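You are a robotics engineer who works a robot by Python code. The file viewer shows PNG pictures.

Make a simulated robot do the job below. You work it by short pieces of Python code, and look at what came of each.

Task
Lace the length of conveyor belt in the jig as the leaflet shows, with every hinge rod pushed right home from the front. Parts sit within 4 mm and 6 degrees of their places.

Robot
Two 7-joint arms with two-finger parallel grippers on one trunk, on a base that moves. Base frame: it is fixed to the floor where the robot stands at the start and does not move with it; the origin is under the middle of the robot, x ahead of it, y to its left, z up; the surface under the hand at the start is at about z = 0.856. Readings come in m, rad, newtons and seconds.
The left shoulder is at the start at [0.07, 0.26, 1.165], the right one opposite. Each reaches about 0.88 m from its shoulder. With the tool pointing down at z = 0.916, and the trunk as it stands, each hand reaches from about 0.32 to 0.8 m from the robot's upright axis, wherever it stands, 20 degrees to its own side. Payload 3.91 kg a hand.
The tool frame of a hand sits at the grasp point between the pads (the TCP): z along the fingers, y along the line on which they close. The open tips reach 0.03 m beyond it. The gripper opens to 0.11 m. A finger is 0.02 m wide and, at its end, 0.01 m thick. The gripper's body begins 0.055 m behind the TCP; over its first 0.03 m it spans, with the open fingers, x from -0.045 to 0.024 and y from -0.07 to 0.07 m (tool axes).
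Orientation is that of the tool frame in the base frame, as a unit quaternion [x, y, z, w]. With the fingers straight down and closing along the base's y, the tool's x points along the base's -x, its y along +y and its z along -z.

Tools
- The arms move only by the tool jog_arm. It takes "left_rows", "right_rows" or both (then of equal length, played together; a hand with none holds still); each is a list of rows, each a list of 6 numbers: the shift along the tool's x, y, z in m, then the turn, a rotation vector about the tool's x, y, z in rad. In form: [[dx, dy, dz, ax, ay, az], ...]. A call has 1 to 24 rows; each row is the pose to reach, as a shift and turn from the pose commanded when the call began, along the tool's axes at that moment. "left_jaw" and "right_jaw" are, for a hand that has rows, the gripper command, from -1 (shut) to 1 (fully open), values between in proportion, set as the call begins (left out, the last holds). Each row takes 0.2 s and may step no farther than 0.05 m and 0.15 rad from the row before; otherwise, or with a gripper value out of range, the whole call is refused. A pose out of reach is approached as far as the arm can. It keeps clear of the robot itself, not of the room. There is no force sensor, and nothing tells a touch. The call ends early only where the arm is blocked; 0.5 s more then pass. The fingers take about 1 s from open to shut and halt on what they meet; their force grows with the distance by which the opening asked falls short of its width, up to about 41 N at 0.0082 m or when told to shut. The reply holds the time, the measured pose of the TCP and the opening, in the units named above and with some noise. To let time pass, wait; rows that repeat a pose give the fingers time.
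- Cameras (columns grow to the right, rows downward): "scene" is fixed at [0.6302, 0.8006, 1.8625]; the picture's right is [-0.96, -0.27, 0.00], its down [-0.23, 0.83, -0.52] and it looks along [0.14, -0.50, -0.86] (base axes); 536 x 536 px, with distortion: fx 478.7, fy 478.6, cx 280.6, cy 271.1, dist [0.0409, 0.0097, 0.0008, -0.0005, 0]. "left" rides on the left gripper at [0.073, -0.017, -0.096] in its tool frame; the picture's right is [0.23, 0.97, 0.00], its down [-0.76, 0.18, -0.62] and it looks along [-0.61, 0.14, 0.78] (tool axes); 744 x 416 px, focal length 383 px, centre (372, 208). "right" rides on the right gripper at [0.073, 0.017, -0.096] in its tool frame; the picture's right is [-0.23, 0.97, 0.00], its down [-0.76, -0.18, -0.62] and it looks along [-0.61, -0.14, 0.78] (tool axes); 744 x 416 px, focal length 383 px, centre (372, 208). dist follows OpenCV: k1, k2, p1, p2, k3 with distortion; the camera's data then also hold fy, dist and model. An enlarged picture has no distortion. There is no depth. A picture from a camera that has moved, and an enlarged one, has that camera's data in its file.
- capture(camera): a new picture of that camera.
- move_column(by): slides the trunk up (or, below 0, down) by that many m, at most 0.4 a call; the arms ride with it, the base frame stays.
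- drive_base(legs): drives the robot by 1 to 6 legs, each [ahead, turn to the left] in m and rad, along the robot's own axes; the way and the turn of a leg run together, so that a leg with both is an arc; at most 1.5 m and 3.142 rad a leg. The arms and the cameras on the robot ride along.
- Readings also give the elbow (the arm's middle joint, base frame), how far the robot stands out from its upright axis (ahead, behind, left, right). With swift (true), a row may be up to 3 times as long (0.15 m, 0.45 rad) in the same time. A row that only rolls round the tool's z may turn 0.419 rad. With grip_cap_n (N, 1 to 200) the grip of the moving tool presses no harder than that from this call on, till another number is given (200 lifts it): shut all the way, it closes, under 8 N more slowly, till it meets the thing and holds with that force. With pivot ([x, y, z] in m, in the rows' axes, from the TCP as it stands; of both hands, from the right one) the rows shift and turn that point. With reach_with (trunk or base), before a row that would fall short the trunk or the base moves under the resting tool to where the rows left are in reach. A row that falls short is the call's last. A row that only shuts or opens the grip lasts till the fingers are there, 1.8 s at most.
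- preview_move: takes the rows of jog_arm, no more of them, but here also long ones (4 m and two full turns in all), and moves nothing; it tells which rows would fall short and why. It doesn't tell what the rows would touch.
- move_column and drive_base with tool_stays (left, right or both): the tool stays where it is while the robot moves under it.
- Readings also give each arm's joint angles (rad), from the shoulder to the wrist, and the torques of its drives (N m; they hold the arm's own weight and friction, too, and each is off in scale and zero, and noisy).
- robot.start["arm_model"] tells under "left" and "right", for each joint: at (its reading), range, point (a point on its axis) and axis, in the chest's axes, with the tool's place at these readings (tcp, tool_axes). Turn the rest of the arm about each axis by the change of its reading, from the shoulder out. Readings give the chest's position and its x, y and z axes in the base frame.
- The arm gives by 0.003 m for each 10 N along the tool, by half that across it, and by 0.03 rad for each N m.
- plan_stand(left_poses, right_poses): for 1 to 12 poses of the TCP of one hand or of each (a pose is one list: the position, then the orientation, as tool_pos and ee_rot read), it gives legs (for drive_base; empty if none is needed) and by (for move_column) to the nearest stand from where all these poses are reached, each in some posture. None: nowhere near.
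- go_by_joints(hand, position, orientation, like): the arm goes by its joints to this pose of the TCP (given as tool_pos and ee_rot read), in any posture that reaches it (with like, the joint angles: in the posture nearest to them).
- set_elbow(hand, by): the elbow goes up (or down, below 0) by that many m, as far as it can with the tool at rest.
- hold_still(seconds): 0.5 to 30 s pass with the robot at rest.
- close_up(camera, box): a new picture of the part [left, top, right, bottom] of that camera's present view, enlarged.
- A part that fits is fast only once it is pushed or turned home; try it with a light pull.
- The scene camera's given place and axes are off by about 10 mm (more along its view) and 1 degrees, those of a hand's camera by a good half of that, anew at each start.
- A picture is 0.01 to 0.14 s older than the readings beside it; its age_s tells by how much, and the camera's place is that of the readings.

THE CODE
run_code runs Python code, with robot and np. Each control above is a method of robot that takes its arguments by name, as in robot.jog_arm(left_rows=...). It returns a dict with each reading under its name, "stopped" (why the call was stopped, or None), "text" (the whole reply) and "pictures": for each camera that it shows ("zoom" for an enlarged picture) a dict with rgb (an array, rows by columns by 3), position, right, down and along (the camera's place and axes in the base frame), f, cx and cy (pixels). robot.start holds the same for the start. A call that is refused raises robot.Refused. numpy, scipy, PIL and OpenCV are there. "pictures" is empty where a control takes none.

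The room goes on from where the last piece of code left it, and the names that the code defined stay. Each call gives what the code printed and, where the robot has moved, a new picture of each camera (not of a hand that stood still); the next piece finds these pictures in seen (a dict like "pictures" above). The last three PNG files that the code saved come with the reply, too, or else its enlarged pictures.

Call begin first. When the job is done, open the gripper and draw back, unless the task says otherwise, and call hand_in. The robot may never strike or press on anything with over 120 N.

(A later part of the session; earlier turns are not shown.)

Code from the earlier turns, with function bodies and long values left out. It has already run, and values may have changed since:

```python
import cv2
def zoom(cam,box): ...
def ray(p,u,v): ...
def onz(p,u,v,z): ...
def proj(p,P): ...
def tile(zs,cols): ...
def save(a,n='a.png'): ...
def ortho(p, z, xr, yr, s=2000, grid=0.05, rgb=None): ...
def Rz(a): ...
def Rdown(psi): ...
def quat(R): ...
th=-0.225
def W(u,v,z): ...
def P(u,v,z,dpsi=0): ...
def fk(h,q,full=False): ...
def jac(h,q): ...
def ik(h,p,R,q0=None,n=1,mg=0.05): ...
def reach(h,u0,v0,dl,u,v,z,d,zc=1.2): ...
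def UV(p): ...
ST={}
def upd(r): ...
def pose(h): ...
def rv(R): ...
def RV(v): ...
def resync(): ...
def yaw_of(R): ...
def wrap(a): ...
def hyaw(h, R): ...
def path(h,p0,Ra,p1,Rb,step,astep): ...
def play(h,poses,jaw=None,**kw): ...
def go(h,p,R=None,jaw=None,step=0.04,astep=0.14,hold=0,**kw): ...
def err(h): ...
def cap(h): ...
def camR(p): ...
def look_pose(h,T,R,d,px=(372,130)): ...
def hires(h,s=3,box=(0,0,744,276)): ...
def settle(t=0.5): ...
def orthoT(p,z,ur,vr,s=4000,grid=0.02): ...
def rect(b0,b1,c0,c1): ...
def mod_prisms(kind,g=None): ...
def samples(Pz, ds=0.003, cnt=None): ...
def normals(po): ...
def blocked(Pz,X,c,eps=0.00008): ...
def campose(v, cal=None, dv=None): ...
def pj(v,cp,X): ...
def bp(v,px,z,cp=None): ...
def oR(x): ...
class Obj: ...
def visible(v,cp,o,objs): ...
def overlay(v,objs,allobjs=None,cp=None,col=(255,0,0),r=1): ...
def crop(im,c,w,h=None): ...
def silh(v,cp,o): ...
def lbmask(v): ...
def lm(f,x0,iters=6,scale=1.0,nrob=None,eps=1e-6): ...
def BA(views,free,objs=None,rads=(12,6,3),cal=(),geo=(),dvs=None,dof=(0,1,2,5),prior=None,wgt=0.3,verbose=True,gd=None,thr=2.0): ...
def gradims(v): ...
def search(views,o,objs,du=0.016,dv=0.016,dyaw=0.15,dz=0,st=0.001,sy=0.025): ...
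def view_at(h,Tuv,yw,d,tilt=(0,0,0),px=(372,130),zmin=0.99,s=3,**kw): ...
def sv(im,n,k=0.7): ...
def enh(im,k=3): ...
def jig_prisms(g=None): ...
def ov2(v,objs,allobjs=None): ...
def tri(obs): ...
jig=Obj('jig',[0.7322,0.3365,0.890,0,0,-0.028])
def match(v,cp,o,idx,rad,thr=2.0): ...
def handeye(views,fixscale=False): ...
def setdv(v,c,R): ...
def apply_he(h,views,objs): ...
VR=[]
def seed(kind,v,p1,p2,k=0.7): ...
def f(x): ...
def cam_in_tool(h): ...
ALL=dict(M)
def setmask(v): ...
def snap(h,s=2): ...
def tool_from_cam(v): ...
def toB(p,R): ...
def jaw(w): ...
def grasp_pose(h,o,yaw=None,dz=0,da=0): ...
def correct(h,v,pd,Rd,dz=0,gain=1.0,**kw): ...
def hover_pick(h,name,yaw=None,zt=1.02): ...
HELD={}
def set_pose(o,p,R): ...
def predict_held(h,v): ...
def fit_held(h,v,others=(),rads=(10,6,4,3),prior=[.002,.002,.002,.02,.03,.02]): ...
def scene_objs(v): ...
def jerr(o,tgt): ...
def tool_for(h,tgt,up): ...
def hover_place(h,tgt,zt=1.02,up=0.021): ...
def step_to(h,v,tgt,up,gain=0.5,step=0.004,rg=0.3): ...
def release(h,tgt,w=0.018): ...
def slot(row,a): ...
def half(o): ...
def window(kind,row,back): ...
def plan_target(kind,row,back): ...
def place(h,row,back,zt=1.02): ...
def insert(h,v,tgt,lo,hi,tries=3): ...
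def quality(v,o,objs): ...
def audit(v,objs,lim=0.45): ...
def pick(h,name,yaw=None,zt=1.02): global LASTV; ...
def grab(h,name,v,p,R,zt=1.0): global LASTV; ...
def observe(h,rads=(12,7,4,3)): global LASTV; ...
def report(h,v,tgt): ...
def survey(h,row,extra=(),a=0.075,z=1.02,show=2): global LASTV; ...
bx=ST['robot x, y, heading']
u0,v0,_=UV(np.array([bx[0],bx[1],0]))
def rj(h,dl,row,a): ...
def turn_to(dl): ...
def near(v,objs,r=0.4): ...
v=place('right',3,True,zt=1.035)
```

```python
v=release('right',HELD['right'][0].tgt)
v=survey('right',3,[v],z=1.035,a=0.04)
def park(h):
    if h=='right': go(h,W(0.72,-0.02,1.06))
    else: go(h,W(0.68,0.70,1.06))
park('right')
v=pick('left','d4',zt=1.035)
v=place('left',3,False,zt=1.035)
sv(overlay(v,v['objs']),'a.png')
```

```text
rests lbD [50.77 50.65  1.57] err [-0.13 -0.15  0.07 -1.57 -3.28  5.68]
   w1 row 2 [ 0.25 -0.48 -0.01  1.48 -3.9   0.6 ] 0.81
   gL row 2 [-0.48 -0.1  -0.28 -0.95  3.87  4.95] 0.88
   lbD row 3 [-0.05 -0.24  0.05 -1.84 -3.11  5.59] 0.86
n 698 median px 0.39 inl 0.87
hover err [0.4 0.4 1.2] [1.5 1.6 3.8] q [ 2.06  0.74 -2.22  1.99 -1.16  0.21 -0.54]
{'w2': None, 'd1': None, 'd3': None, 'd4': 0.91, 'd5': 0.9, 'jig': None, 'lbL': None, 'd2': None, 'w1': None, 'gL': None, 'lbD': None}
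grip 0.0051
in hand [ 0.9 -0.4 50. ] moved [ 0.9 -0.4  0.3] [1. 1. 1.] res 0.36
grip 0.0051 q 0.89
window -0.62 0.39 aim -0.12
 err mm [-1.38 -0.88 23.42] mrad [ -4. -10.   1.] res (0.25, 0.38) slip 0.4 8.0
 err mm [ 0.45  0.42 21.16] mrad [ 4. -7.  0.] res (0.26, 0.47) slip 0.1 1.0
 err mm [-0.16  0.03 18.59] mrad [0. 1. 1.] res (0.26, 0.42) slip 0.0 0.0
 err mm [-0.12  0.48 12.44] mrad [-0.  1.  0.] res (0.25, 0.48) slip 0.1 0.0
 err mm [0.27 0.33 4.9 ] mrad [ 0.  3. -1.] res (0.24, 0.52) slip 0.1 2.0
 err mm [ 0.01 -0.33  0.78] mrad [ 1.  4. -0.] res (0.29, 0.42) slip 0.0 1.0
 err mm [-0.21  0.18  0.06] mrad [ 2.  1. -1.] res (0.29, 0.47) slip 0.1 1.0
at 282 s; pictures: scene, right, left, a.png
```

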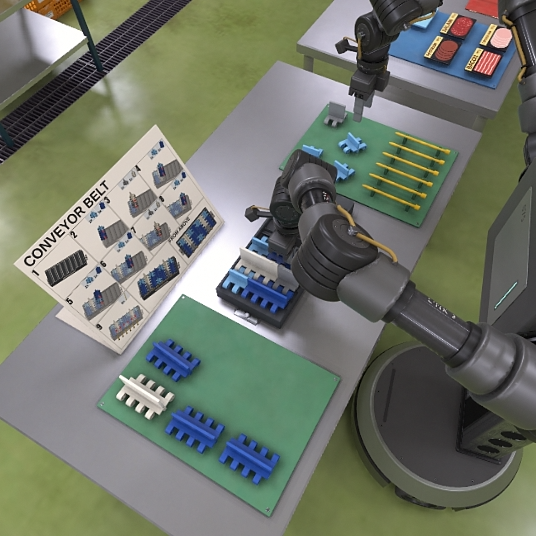

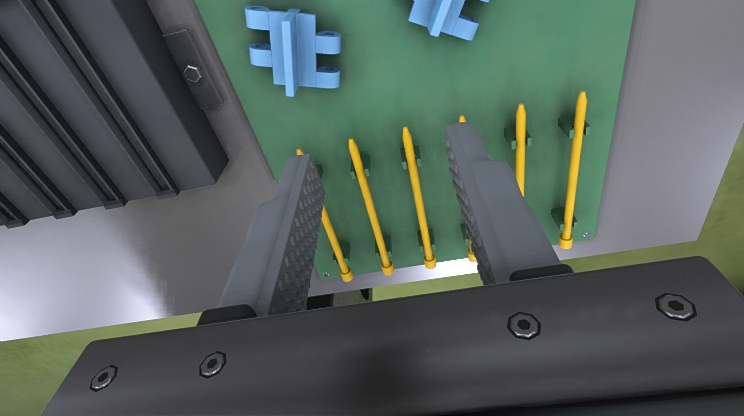

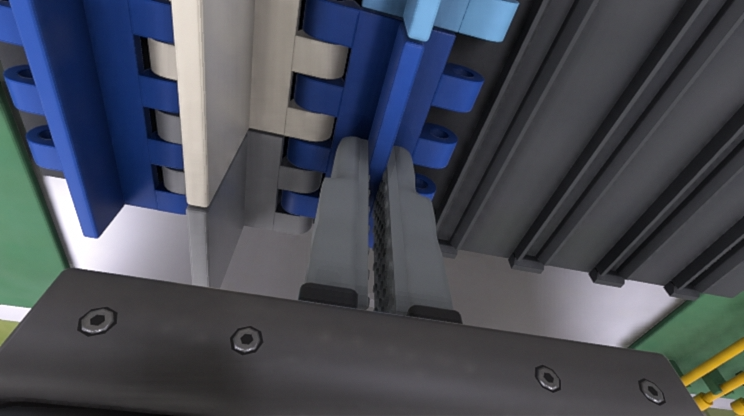

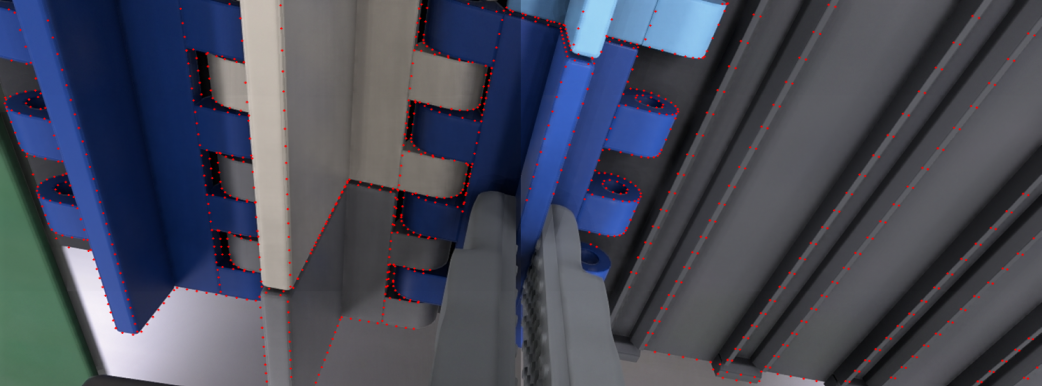

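```python
v=release('left',HELD['left'][0].tgt)
v=survey('left',3,[v],z=1.035,a=0.03)
park('left'); turn_to(0.0)
v=pick('left','d1',zt=1.035)
v=place('left',4,True,zt=1.035)
sv(overlay(v,v['objs']),'a.png')
```

```text
rests d4 [-25.56  51.09   1.23] err [-0.05  0.29 -0.27  5.03 -1.83 -1.37]
   w1 row 2 [ 0.18 -0.45  0.01  0.42 -3.82  0.92] 0.99
   gL row 2 [-0.56 -0.07 -0.28 -0.32  3.79  5.72] 0.92
   lbD row 3 [-0.02 -0.12  0.06 -1.35 -3.05  4.14] 0.9
   d4 row 3 [-0.19  0.26 -0.29  4.16 -2.01 -0.38] 0.88
None [0.2265, 0.2504, -0.219]
n 801 median px 0.34 inl 0.86
hover err [ 0.1 -0.3  0.1] [6.1 2.2 1.4] q [ 1.86  0.44 -2.37  0.92 -1.18  0.6  -1.2 ]
{'w2': 0.91, 'd1': 0.91, 'd3': 0.84, 'd5': None, 'jig': None, 'lbL': None, 'd2': None, 'w1': None, 'gL': None, 'lbD': None, 'd4': None}
grip 0.0048
in hand [-0.4 -0.5 49.8] moved [-0.4 -0.5  0.1] [ 4. -2.  2.] res 0.51
grip 0.0048 q 0.89
window -0.89 0.68 aim 0.08
 err mm [-0.05  0.84 21.67] mrad [-1. -8. -2.] res (0.36, 0.3) slip 0.2 6.0
 err mm [-0.1  -0.71 20.43] mrad [-1. -8. -2.] res (0.33, 0.29) slip 0.1 1.0
 err mm [-0.28 -1.42 12.09] mrad [-1. -8. -2.] res (0.34, 0.37) slip 0.0 1.0
 err mm [-0.69 -0.75  4.54] mrad [ 2.  4. -1.] res (0.36, 0.4) slip 0.1 0.0
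 err mm [ 0.73 -0.15  0.19] mrad [-1. -1. -0.] res (0.35, 0.35) slip 0.0 1.0
at 312 s; pictures: scene, right, left, a.png
```

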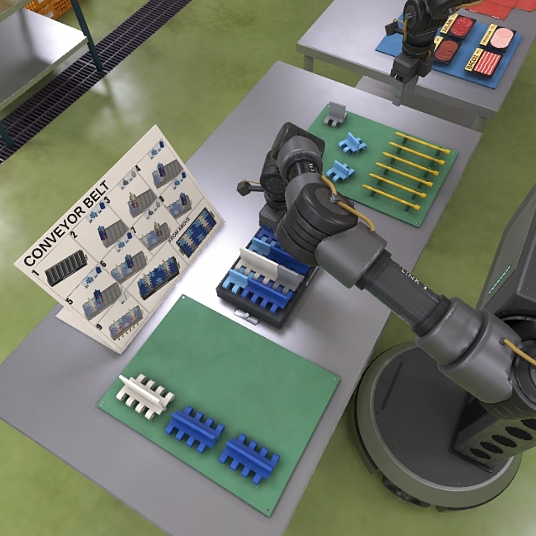

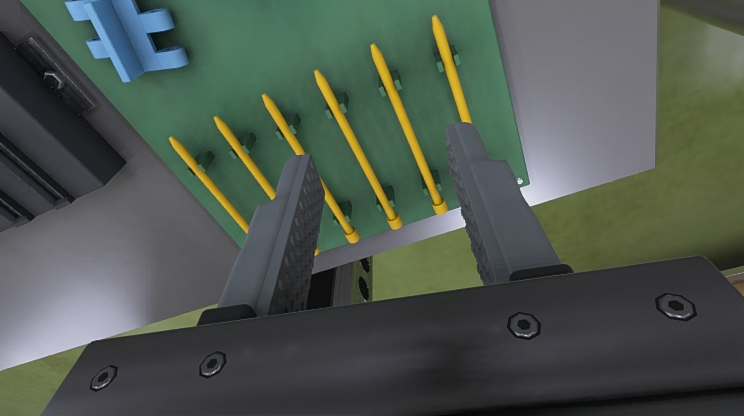

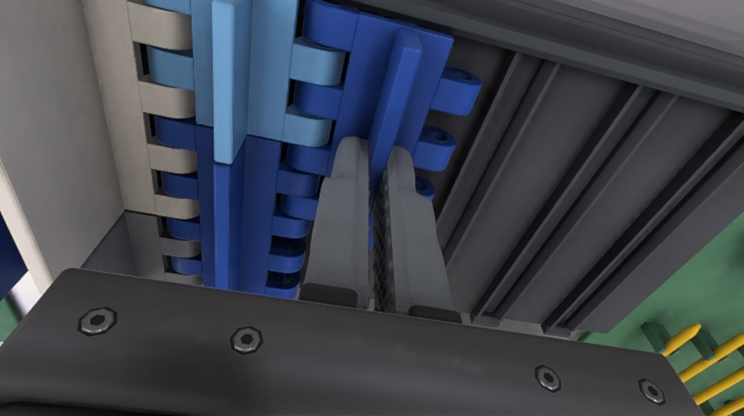

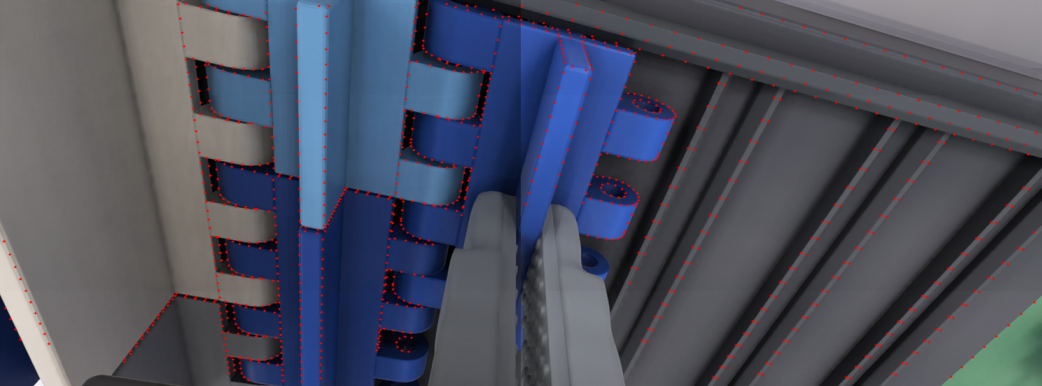

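```python
tg=HELD['left'][0].tgt
v,e=step_to('left',v,tg,0.0003,gain=0.6)
v=release('left',tg)
v=survey('left',4,[v],z=1.035,a=0.04)
park('left')
v=pick('right','lbB',zt=1.035)
v=place('right',4,False,zt=1.035)
sv(overlay(v,v['objs']),'a.png')
```

```text
err mm [-0.36  0.    0.7 ] mrad [-2. -2. -1.] res (0.32, 0.36) slip 0.0 1.0
rests d1 [25.33  0.14  1.49] err [-0.15  0.14 -0.01  3.17 -5.67 -1.63]
   lbD row 3 [-0.04 -0.26  0.06 -2.35 -3.22  2.02] 0.95
   d4 row 3 [-0.18  0.3  -0.26  2.34 -1.98  1.02] 0.87
   d1 row 4 [-0.07  0.09  0.    3.17 -5.36 -1.17] 0.89
n 602 median px 0.3 inl 0.87
hover err [ 0.7 -0.9  1.7] [-2.6 -2.  -0.7] q [ 1.99  0.66 -2.24  1.54 -1.17  0.34 -0.19]
{'lbA': 0.9, 'lbB': 0.94, 'lbC': 0.85, 'gR': None, 'jig': None}
grip 0.0047
in hand [ 1.2  0.5 49.7] moved [ 1.2  0.5 -0. ] [-1.  3. -1.] res 0.38
grip 0.0047 q 0.91
window -1.0 0.53 aim -0.3
 err mm [ 0.87  0.2  25.18] mrad [ 3. -4. -4.] res (0.42, 0.33) slip 0.1 2.0
 err mm [-1.01  0.41 21.29] mrad [-1.  1. -4.] res (0.4, 0.23) slip 0.1 3.0
 err mm [-0.2  -0.04 18.52] mrad [-2. -0. -4.] res (0.46, 0.25) slip 0.0 0.0
 err mm [-0.26 -1.02 12.33] mrad [-1. -1. -4.] res (0.48, 0.25) slip 0.0 1.0
 err mm [-0.02 -0.44  5.23] mrad [-1. -2. -4.] res (0.44, 0.24) slip 0.0 0.0
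 err mm [ 0.56 -0.03  0.25] mrad [-0. -1.  5.] res (0.42, 0.21) slip 0.1 0.0
at 343 s; pictures: scene, right, left, a.png
```

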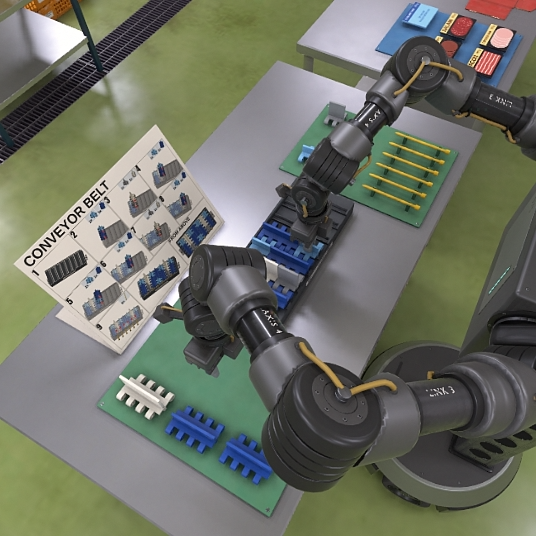

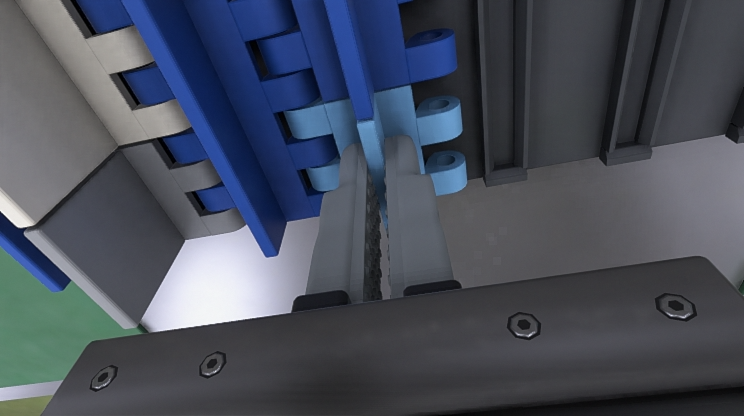

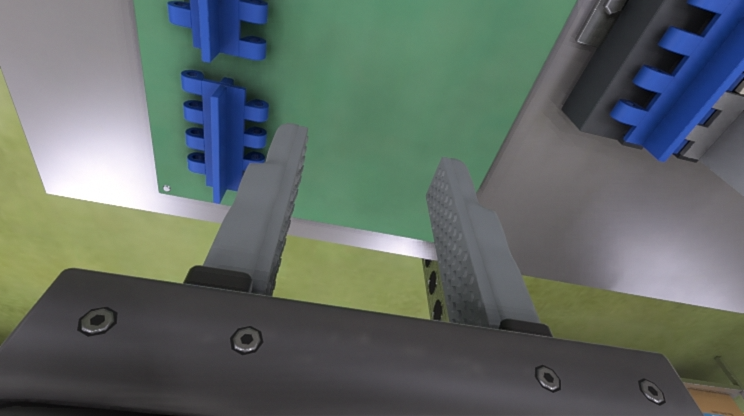

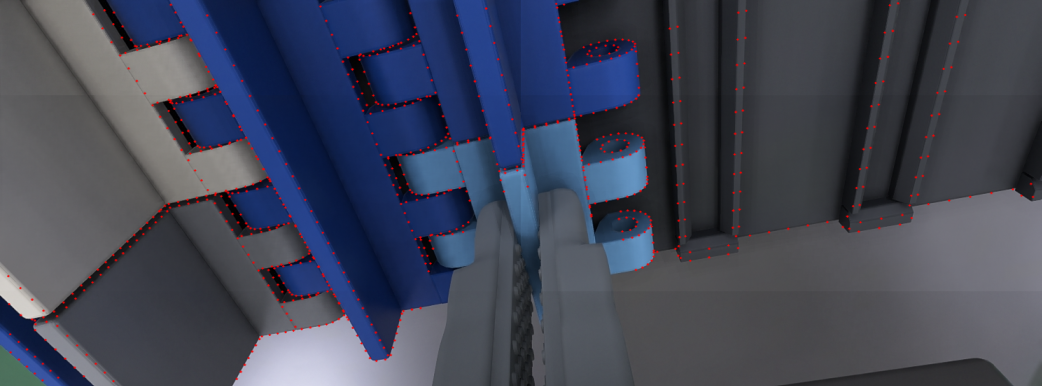

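```python
v=release('right',HELD['right'][0].tgt)
v=survey('right',4,[v],z=1.035,a=0.02)
v=pick('right','lbC',zt=1.035)
v=place('right',5,True,zt=1.035)
sv(overlay(v,v['objs']),'a.png')
```

```text
rests lbB [-50.38   0.05   1.62] err [ 0.72  0.05  0.12 -0.78 -4.63  5.11]
   lbD row 3 [-0.   -0.34  0.06 -1.79 -3.27  1.81] 0.88
   d4 row 3 [-0.15  0.28 -0.27  2.64 -2.27  1.8 ] 0.74
   d1 row 4 [-0.06 -0.07  0.02  0.13 -4.97 -1.45] 0.91
   lbB row 4 [ 0.45  0.04  0.1  -1.11 -4.78  5.01] 0.98
n 513 median px 0.28 inl 0.88
hover err [ 0.7 -1.7  2.6] [-0.6 -2.3  1.2] q [ 1.87  0.3  -2.27  1.05 -1.16  0.54 -0.83]
{'lbA': 0.88, 'lbC': 0.94, 'gR': 0.86, 'jig': 0.82, 'lbD': None, 'd1': None, 'lbB': None}
grip 0.0047
in hand [ 1.   0.4 49.7] moved [1.  0.4 0. ] [-0. -0.  0.] res 0.3
grip 0.0047 q 0.86
window -0.93 0.8 aim 0.1
 err mm [ 0.26 -0.64 26.26] mrad [-2.  1. -1.] res (0.31, 0.25) slip 0.1 0.0
 err mm [ 0.13  0.69 19.13] mrad [-2.  1. -1.] res (0.3, 0.26) slip 0.0 0.0
 err mm [ 0.3  -0.19 12.24] mrad [-1.  3. -1.] res (0.36, 0.25) slip 0.0 0.0
 err mm [0.54 0.23 5.95] mrad [-0.  2. -1.] res (0.33, 0.27) slip 0.0 1.0
 err mm [0.42 0.24 0.28] mrad [ 2. -3. -1.] res (0.43, 0.23) slip 0.0 0.0
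at 368 s; pictures: scene, right, a.png
```

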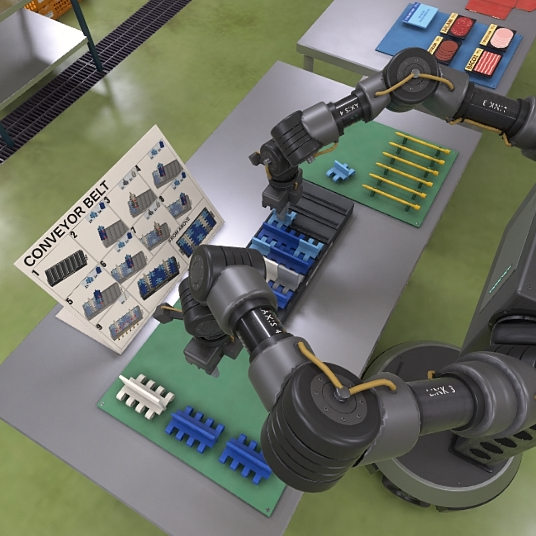

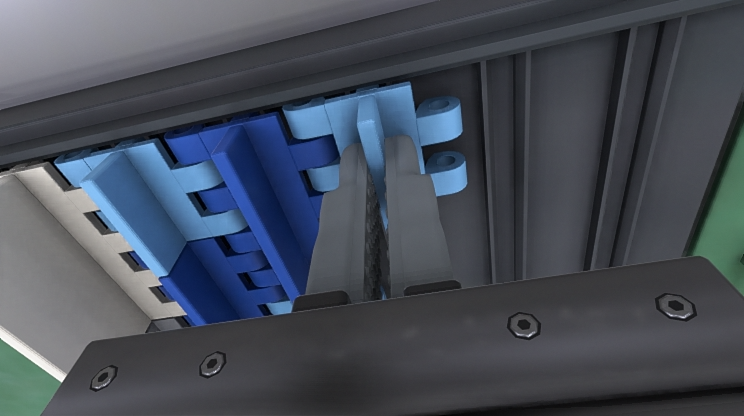

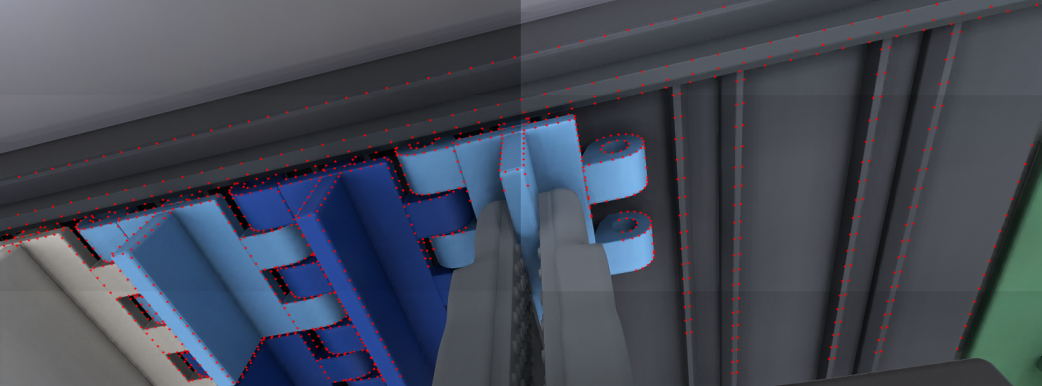

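```python
v=release('right',HELD['right'][0].tgt)
v=survey('right',5,[v],z=1.035,a=0.04)
park('right')
v=pick('left','d5',zt=1.035)
v=place('left',5,False,zt=1.035)
sv(overlay(v,v['objs']),'a.png')
```

```text
rests lbC [ 51.34 -50.63   1.75] err [ 0.44  0.17  0.25 -0.81 -2.76 -0.53]
   d1 row 4 [ 0.07 -0.18  0.05  0.31 -4.39 -0.13] 0.86
   lbB row 4 [ 0.59 -0.07  0.09 -0.93 -4.79  4.05] 0.92
   lbC row 5 [ 0.54  0.15  0.24 -0.91 -2.65 -0.54] 0.9
n 377 median px 0.37 inl 0.85
hover err [ 1.7 -0.9  1. ] [-0.9  4.9 -4.4] q [ 2.31  1.19 -2.44  1.96 -1.32  0.17 -0.92]
{'w2': None, 'd3': None, 'd5': 0.87, 'jig': None, 'lbL': None, 'd2': None, 'gL': None}
grip 0.005
in hand [ 0.3 -0.3 49.9] moved [ 0.3 -0.3  0.2] [ 1. -4.  2.] res 0.31
grip 0.005 q 0.89
window -0.28 0.94 aim 0.32
 err mm [ 0.21 -0.97 22.33] mrad [ 0. -7. -1.] res (0.29, 0.35) slip 0.4 8.0
 err mm [-0.54  0.31 21.68] mrad [ 0. -9. -1.] res (0.31, 0.32) slip 0.1 1.0
 err mm [-1.31  0.21 17.96] mrad [ 3.  2. -1.] res (0.31, 0.37) slip 0.0 1.0
 err mm [-0.13  0.46 18.5 ] mrad [ 3.  2. -1.] res (0.28, 0.36) slip 0.0 0.0
 err mm [ 0.19  0.14 13.31] mrad [ 3.  4. -1.] res (0.29, 0.34) slip 0.0 1.0
 err mm [-0.6   0.52  5.47] mrad [ 4.  4. -2.] res (0.28, 0.43) slip 0.0 1.0
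 err mm [ 0.29  0.17 -0.08] mrad [ 1. -5. -2.] res (0.34, 0.42) slip 0.0 2.0
at 401 s; pictures: scene, right, left, a.png
```

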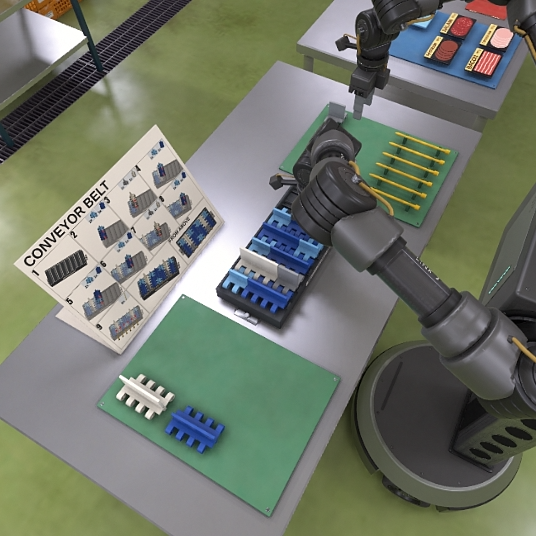

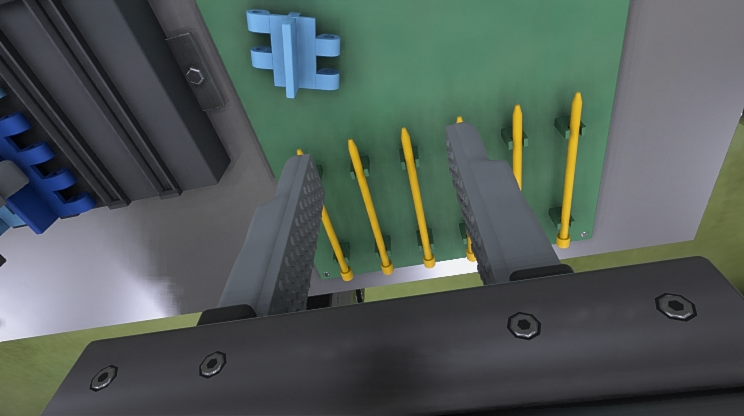

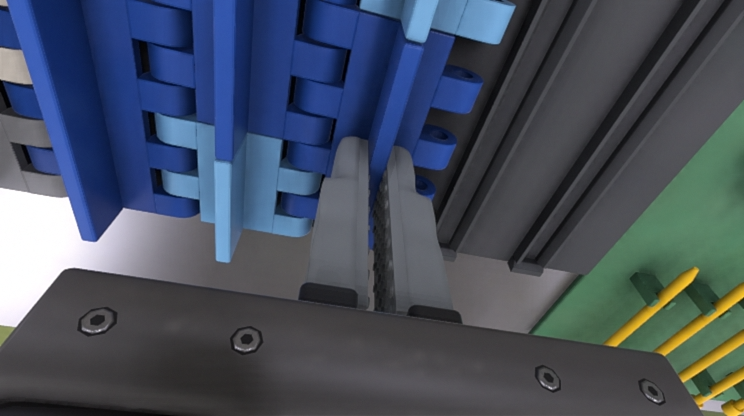

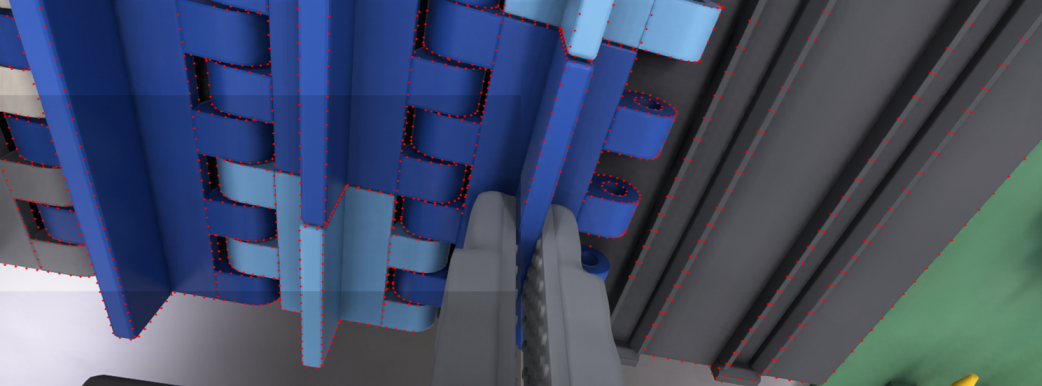

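```python
v=release('left',HELD['left'][0].tgt)
v=survey('left',5,[v],z=1.035,a=0.0)
park('left'); turn_to(-0.2)
v=pick('left','w2',zt=1.035)
v=place('left',6,True,zt=1.035)
sv(overlay(v,v['objs']),'a.png')
```

```text
rests d5 [-24.68 -50.68   1.39] err [ 0.4   0.12 -0.11  4.54 -1.89 -1.92]
   d1 row 4 [ 0.06 -0.2   0.08 -1.59 -4.19  1.62] 0.85
   lbB row 4 [ 0.48  0.02  0.1   0.41 -4.83  4.59] 0.99
   lbC row 5 [ 0.51  0.21  0.24 -0.64 -2.63 -2.52] 0.91
   d5 row 5 [ 0.68  0.1  -0.1   4.01 -1.92 -1.19] 0.89
None [0.2296, 0.2518, -0.425]
n 527 median px 0.3 inl 0.91
hover err [-1.  -0.5 -1.4] [-0.3  1.4  2.7] q [ 2.01  0.85 -2.48  0.94 -1.27  0.56 -1.37]
{'w2': 0.89, 'd3': 0.86, 'jig': None, 'lbL': None, 'd2': None}
grip 0.0056
in hand [-0.6 -0.5 49.5] moved [-0.6 -0.5 -0.2] [-0.  6.  1.] res 0.31
grip 0.0056 q 0.85
window -0.19 0.8 aim 0.3
 err mm [-1.89  0.11 23.62] mrad [-5.  0.  3.] res (0.43, 0.36) slip 0.1 1.0
 err mm [-0.7   0.17 18.48] mrad [-5. -0.  3.] res (0.44, 0.36) slip 0.0 0.0
 err mm [-0.29  0.03 18.39] mrad [ 3.  5. -5.] res (0.45, 0.34) slip 0.0 0.0
 err mm [-0.26  0.09 18.41] mrad [ 3.  5. -5.] res (0.46, 0.32) slip 0.0 0.0
 err mm [ 1.11  0.35 17.84] mrad [-1. -7.  4.] res (0.45, 0.34) slip 0.0 1.0
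 err mm [ 0.46 -0.22 18.33] mrad [-0. -7.  3.] res (0.46, 0.29) slip 0.0 1.0
 err mm [ 0.06  0.1  19.62] mrad [ 1. -3.  0.] res (0.44, 0.34) slip 0.0 0.0
 err mm [ 0.41 -0.04 12.88] mrad [ 1. -2.  0.] res (0.44, 0.31) slip 0.0 0.0
 err mm [-0.49  0.01  4.33] mrad [-1. -0.  0.] res (0.47, 0.31) slip 0.1 3.0
 err mm [-0.61  0.67  0.24] mrad [-3. -1.  1.] res (0.47, 0.31) slip 0.1 1.0
at 441 s; pictures: scene, right, left, a.png
```

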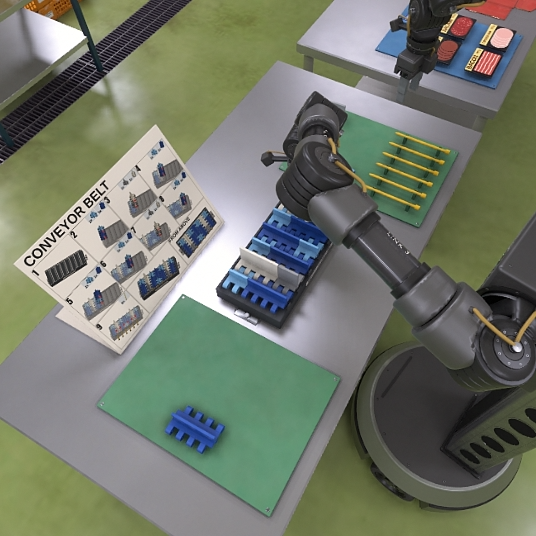

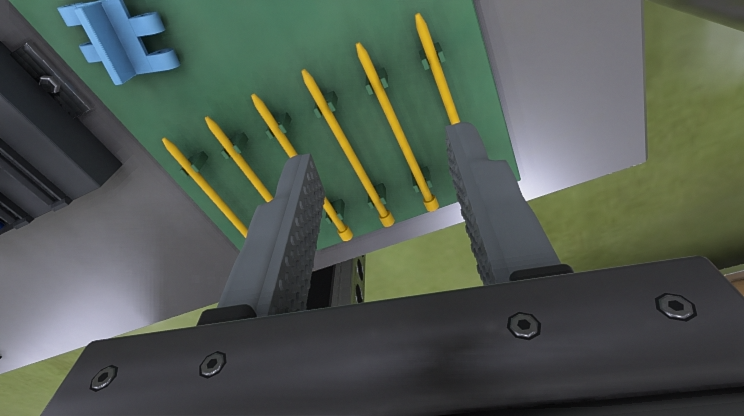

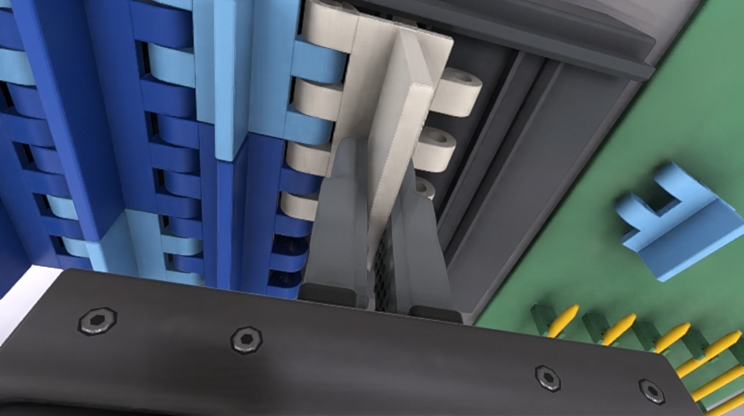

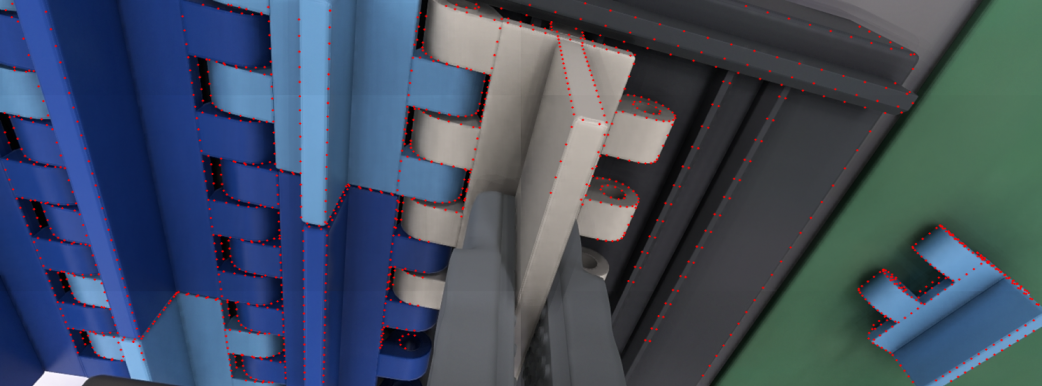

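```python
tg=HELD['left'][0].tgt
v,e=step_to('left',v,tg,0.0002,gain=0.6)
v=release('left',tg)
v=survey('left',6,[v],z=1.035,a=0.03)
park('left'); turn_to(0.1)
v=pick('right','gR',zt=1.035)
v=place('right',6,False,zt=1.035)
sv(overlay(v,v['objs']),'a.png')
```

```text
err mm [-0.66 -0.14  0.29] mrad [-1. -2.  0.] res (0.51, 0.3) slip 0.0 1.0
rests w2 [  25.11 -101.71    1.87] err [-0.59 -0.11  0.37 -1.48 -3.97  0.69]
   lbC row 5 [ 0.45  0.17  0.25 -0.91 -2.68 -1.81] 0.97
   d5 row 5 [ 0.46  0.06 -0.05  1.19 -1.86 -2.56] 0.84
   w2 row 6 [-0.32 -0.13  0.37 -1.24 -4.04  0.34] 0.94
None [0.2322, 0.2491, -0.12]
n 455 median px 0.26 inl 0.9
hover err [-0.8  0.9 -2.6] [3.6 2.  4.5] q [ 1.96  0.64 -2.43  0.99 -1.2   0.6  -1.18]
{'lbA': 0.96, 'gR': 0.89, 'jig': None}
grip 0.0051
in hand [-0.4  0.4 51. ] moved [-0.4  0.4  1.3] [ 2. -6.  1.] res 0.31
grip 0.0051 q 0.84
window -0.41 0.28 aim -0.06
 err mm [-0.53  0.31 22.99] mrad [ 5. -8.  4.] res (0.38, 0.22) slip 0.1 5.0
 err mm [-0.68  0.53 21.34] mrad [-0.  1.  4.] res (0.41, 0.25) slip 0.0 0.0
 err mm [-0.28 -0.25 18.51] mrad [-2. -1.  4.] res (0.37, 0.22) slip 0.0 1.0
 err mm [-0.21  0.01 18.15] mrad [-3. -2. -4.] res (0.41, 0.21) slip 0.0 1.0
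 err mm [ 0.55 -0.42 18.58] mrad [-3. -3. -4.] res (0.45, 0.21) slip 0.0 1.0
 err mm [ 0.03 -0.51 18.97] mrad [-4. -1.  4.] res (0.47, 0.25) slip 0.0 1.0
 err mm [-0.22  0.8  12.15] mrad [-3. -0.  4.] res (0.48, 0.25) slip 0.0 1.0
 err mm [-0.13  0.12  5.15] mrad [-2. -1.  4.] res (0.54, 0.23) slip 0.0 1.0
 err mm [ 0.74 -0.22  0.46] mrad [-2.  0.  4.] res (0.52, 0.17) slip 0.1 2.0
at 479 s; pictures: scene, right, left, a.png
```

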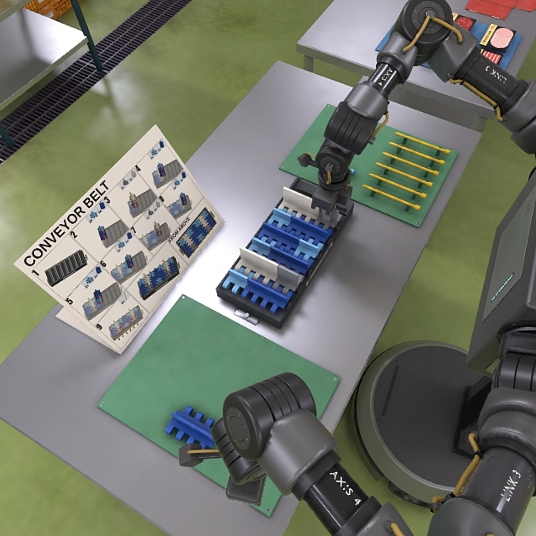

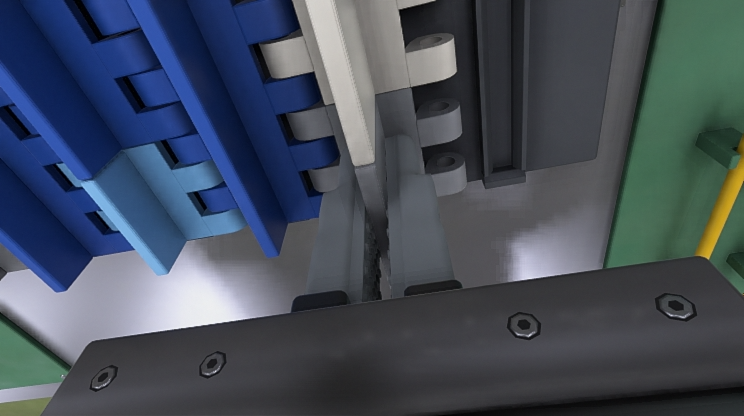

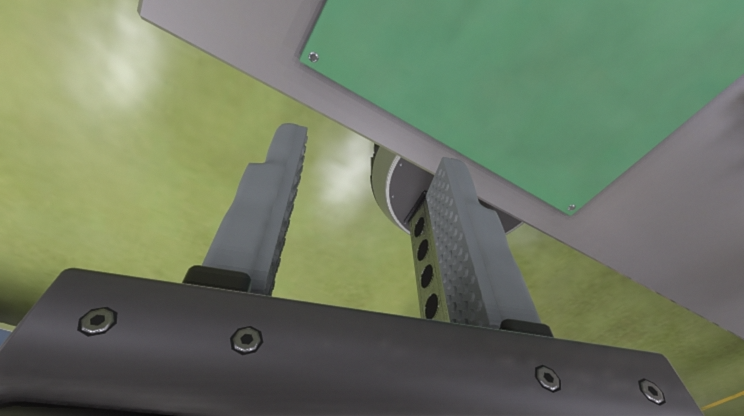

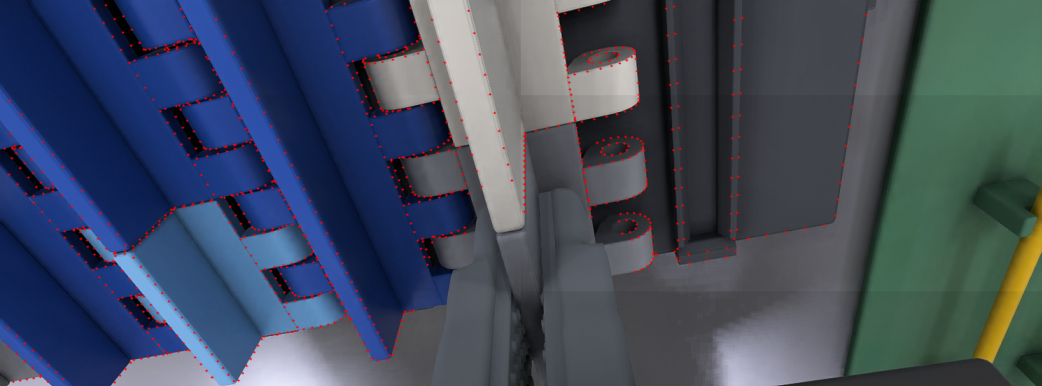

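```python
v=release('right',HELD['right'][0].tgt)
v=survey('right',6,[v],z=1.035,a=0.03)
v=pick('right','lbA',zt=1.035)
v=place('right',7,True,zt=1.035)
sv(overlay(v,v['objs']),'a.png')
```

```text
rests gR [ -50.36 -101.83    1.74] err [ 0.5  -0.23  0.24 -1.7   3.86  4.03]
   lbC row 5 [ 0.47  0.16  0.24  0.29 -2.7  -1.48] 0.86
   d5 row 5 [ 0.42  0.01 -0.09  0.48 -2.34 -3.96] 0.78
   w2 row 6 [-0.01 -0.29  0.38 -1.79 -4.19 -0.88] 0.94
   gR row 6 [ 0.53 -0.29  0.22 -1.86  3.82  4.82] 0.97
n 461 median px 0.39 inl 0.82
hover err [0.5 0.7 0.6] [ 3.5  4.6 -0.8] q [ 2.    0.64 -2.19  1.78 -1.16  0.27 -0.06]
{'lbA': 0.93, 'jig': 0.75, 'lbD': None, 'd4': None, 'd1': None, 'lbB': None, 'lbC': None, 'd5': None, 'w2': 0.62, 'gR': None}
grip 0.0047
in hand [ 0.3  0.5 50. ] moved [0.3 0.5 0.3] [-0. -5.  0.] res 0.31
grip 0.0047 q 0.91
window -0.88 0.8 aim 0.1
 err mm [-0.67  1.   23.1 ] mrad [ 2. -4. -3.] res (0.43, 0.28) slip 0.2 2.0
 err mm [ 0.21 -0.09 19.76] mrad [-3.  3.  6.] res (0.48, 0.26) slip 0.0 3.0
 err mm [-0.3  -0.18 12.84] mrad [-3.  2.  7.] res (0.51, 0.28) slip 0.0 0.0
 err mm [-0.48 -0.03  5.08] mrad [-3.  5.  6.] res (0.56, 0.37) slip 0.1 3.0
 err mm [0.22 0.02 0.5 ] mrad [-0.  4.  5.] res (0.45, 0.35) slip 0.1 0.0
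at 504 s; pictures: scene, right, a.png
```

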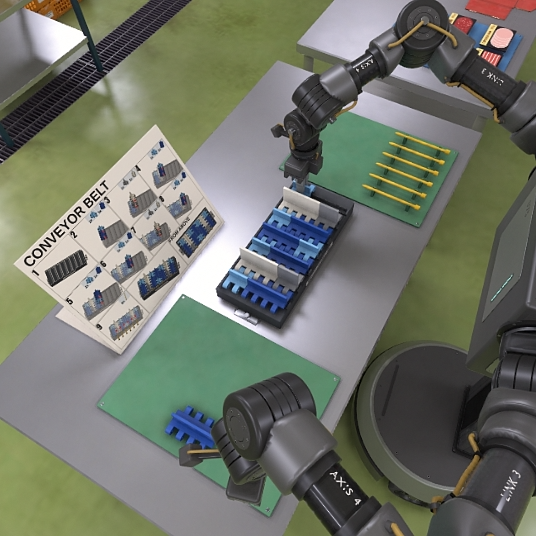

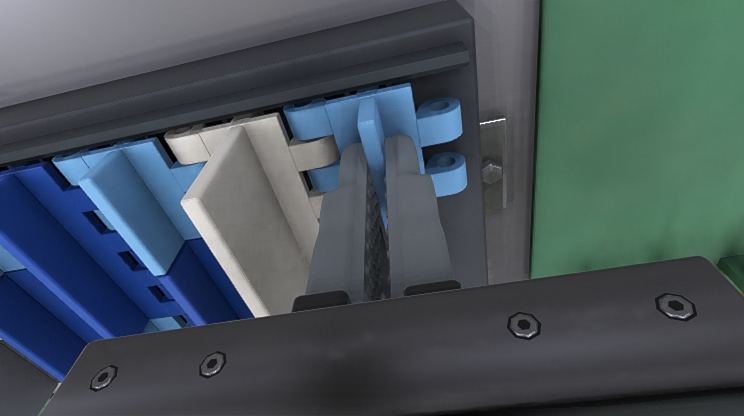

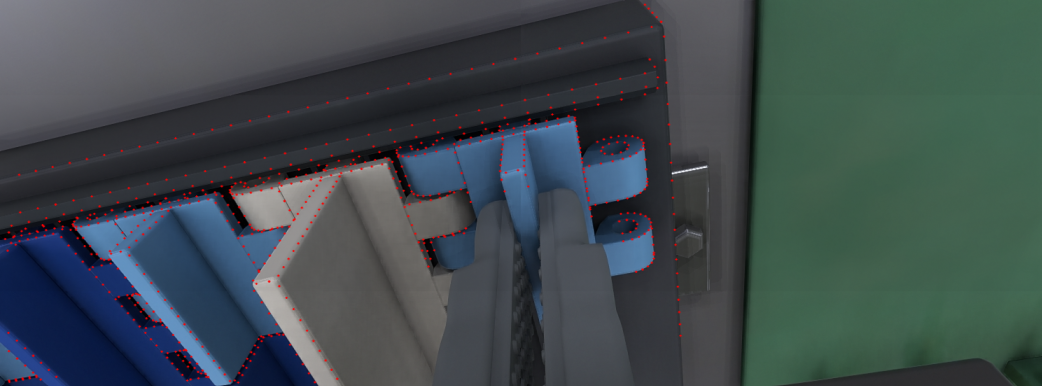

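```python
v=release('right',HELD['right'][0].tgt)
v=survey('right',7,[v],z=1.035,a=0.04)
park('right')
v=pick('left','d3',zt=1.035)
park('left'); turn_to(-0.22)
v=place('left',7,False,zt=1.035)
sv(overlay(v,v['objs']),'a.png')
```

```text
rests lbA [  51.2  -152.42    1.96] err [ 0.3  -0.02  0.46 -2.22  0.33 -2.76]
   w2 row 6 [ 0.05 -0.36  0.41 -0.03 -3.79 -1.4 ] 0.84
   gR row 6 [ 0.48 -0.37  0.23 -2.42  3.77  5.52] 0.9
   lbA row 7 [ 0.44 -0.13  0.46 -2.73  0.28 -2.74] 0.89
n 365 median px 0.37 inl 0.88
hover err [-0.5 -1.  -0.5] [-3.1 -0.9  3.7] q [ 1.96  0.74 -2.27  1.34 -1.22  0.37 -1.1 ]
{'d3': 0.92, 'jig': None, 'lbL': None, 'd2': None, 'w1': None}
grip 0.005
in hand [ 0.9 -0.4 50.1] moved [ 0.9 -0.4  0.4] [1. 2. 2.] res 0.34
grip 0.005 q 0.92
None [0.2315, 0.2512, -0.456]
window -0.39 0.92 aim 0.21
 err mm [-0.41 -0.51 23.4 ] mrad [ 1. -8. -0.] res (0.38, 0.47) slip 0.2 7.0
 err mm [-0.85 -0.2  21.37] mrad [ 2. -9. -1.] res (0.39, 0.39) slip 0.1 2.0
 err mm [-0.84  0.03 17.82] mrad [-2. -1. -1.] res (0.37, 0.43) slip 0.0 0.0
 err mm [-0.57 -0.2  18.6 ] mrad [-2. -3. -1.] res (0.38, 0.43) slip 0.0 1.0
 err mm [ 0.44 -0.   18.25] mrad [-3. -3. -1.] res (0.39, 0.46) slip 0.0 0.0
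 err mm [-0.46 -0.09 18.46] mrad [ 5.  2. -1.] res (0.4, 0.44) slip 0.0 0.0
 err mm [-0.46 -0.07 18.41] mrad [ 5.  2. -1.] res (0.42, 0.43) slip 0.0 0.0
 err mm [ 0.2   0.74 18.13] mrad [ 4.  4. -0.] res (0.43, 0.45) slip 0.2 2.0
 err mm [-0.42 -0.2  12.98] mrad [ 5.  5. -1.] res (0.4, 0.41) slip 0.2 0.0
 err mm [-0.49  0.25  5.67] mrad [-4. -1. -1.] res (0.43, 0.51) slip 0.1 1.0
 err mm [-0.09  0.    0.35] mrad [-1. -3. -2.] res (0.52, 0.54) slip 0.2 1.0
at 543 s; pictures: scene, right, left, a.png
```

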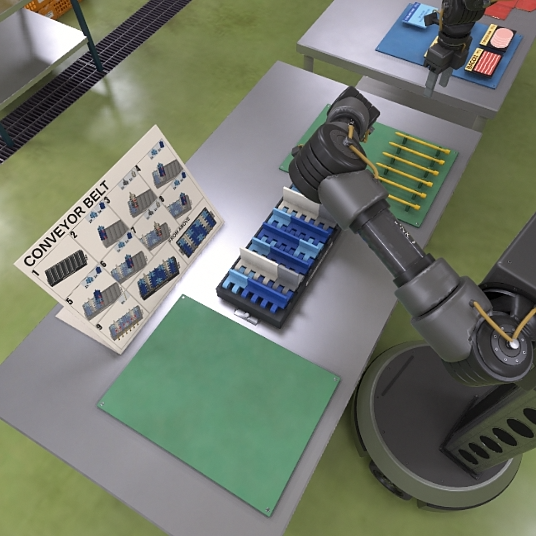

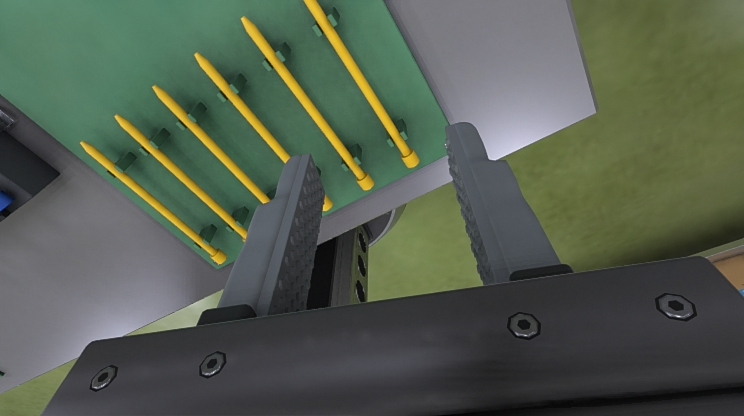

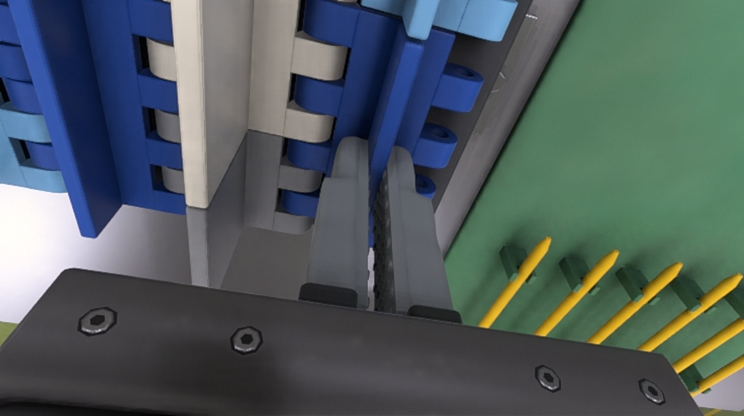

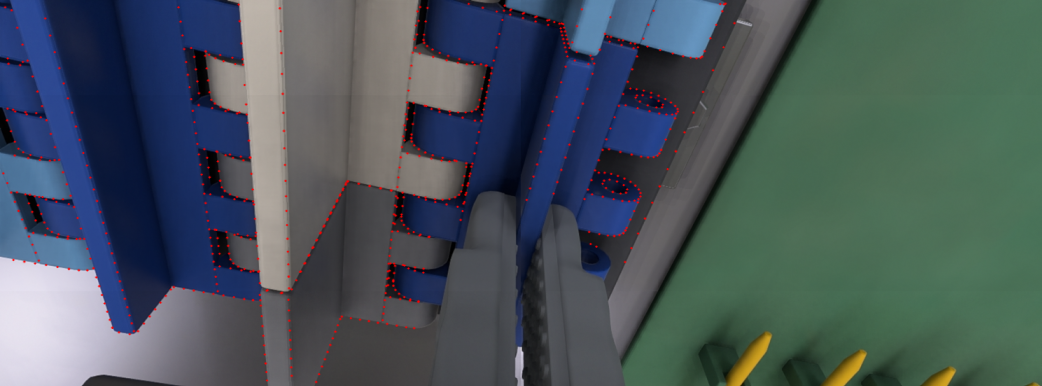

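```python
v=release('left',HELD['left'][0].tgt)
v=survey('left',7,[v],z=1.035,a=0.0)
park('left')
for i in (7,8): setmask(VR[i]) if False else None
def ymask(v):
    f=v['rgb'].astype(np.float32); return ((f[...,0]>1.5*f[...,2]+20)&(f[...,0]>f[...,1]*1.05)).astype(np.uint8)
save(np.hstack([orthoT(VR[7],0.875,(0.47,0.68),(-0.18,0.10),3000,0.01),orthoT(VR[8],0.875,(0.47,0.68),(-0.18,0.10),3000,0.01)]),'a.png')
save(np.vstack([cv2.resize(VR[8]['rgb'][40:220,780:1500],None,fx=2,fy=2,interpolation=cv2.INTER_CUBIC),cv2.resize(VR[7]['rgb'][0:800,700:1420],None,fx=2,fy=2,interpolation=cv2.INTER_CUBIC)[::1][:700]]),'b.png')
```

```text
rests d3 [ -25.3  -152.32    1.77] err [-0.1   0.08  0.27  4.56 -2.75 -1.91]
   w2 row 6 [ 0.19 -0.23  0.42 -0.28 -3.57 -0.15] 0.98
   gR row 6 [ 0.61 -0.2   0.24 -0.71  3.9   6.58] 0.94
   lbA row 7 [ 0.68  0.08  0.46 -2.24  0.26 -3.48] 0.94
   d3 row 7 [ 0.25  0.12  0.27  4.27 -2.58 -0.02] 0.88
at 551 s; pictures: scene, left, a.png, b.png
```

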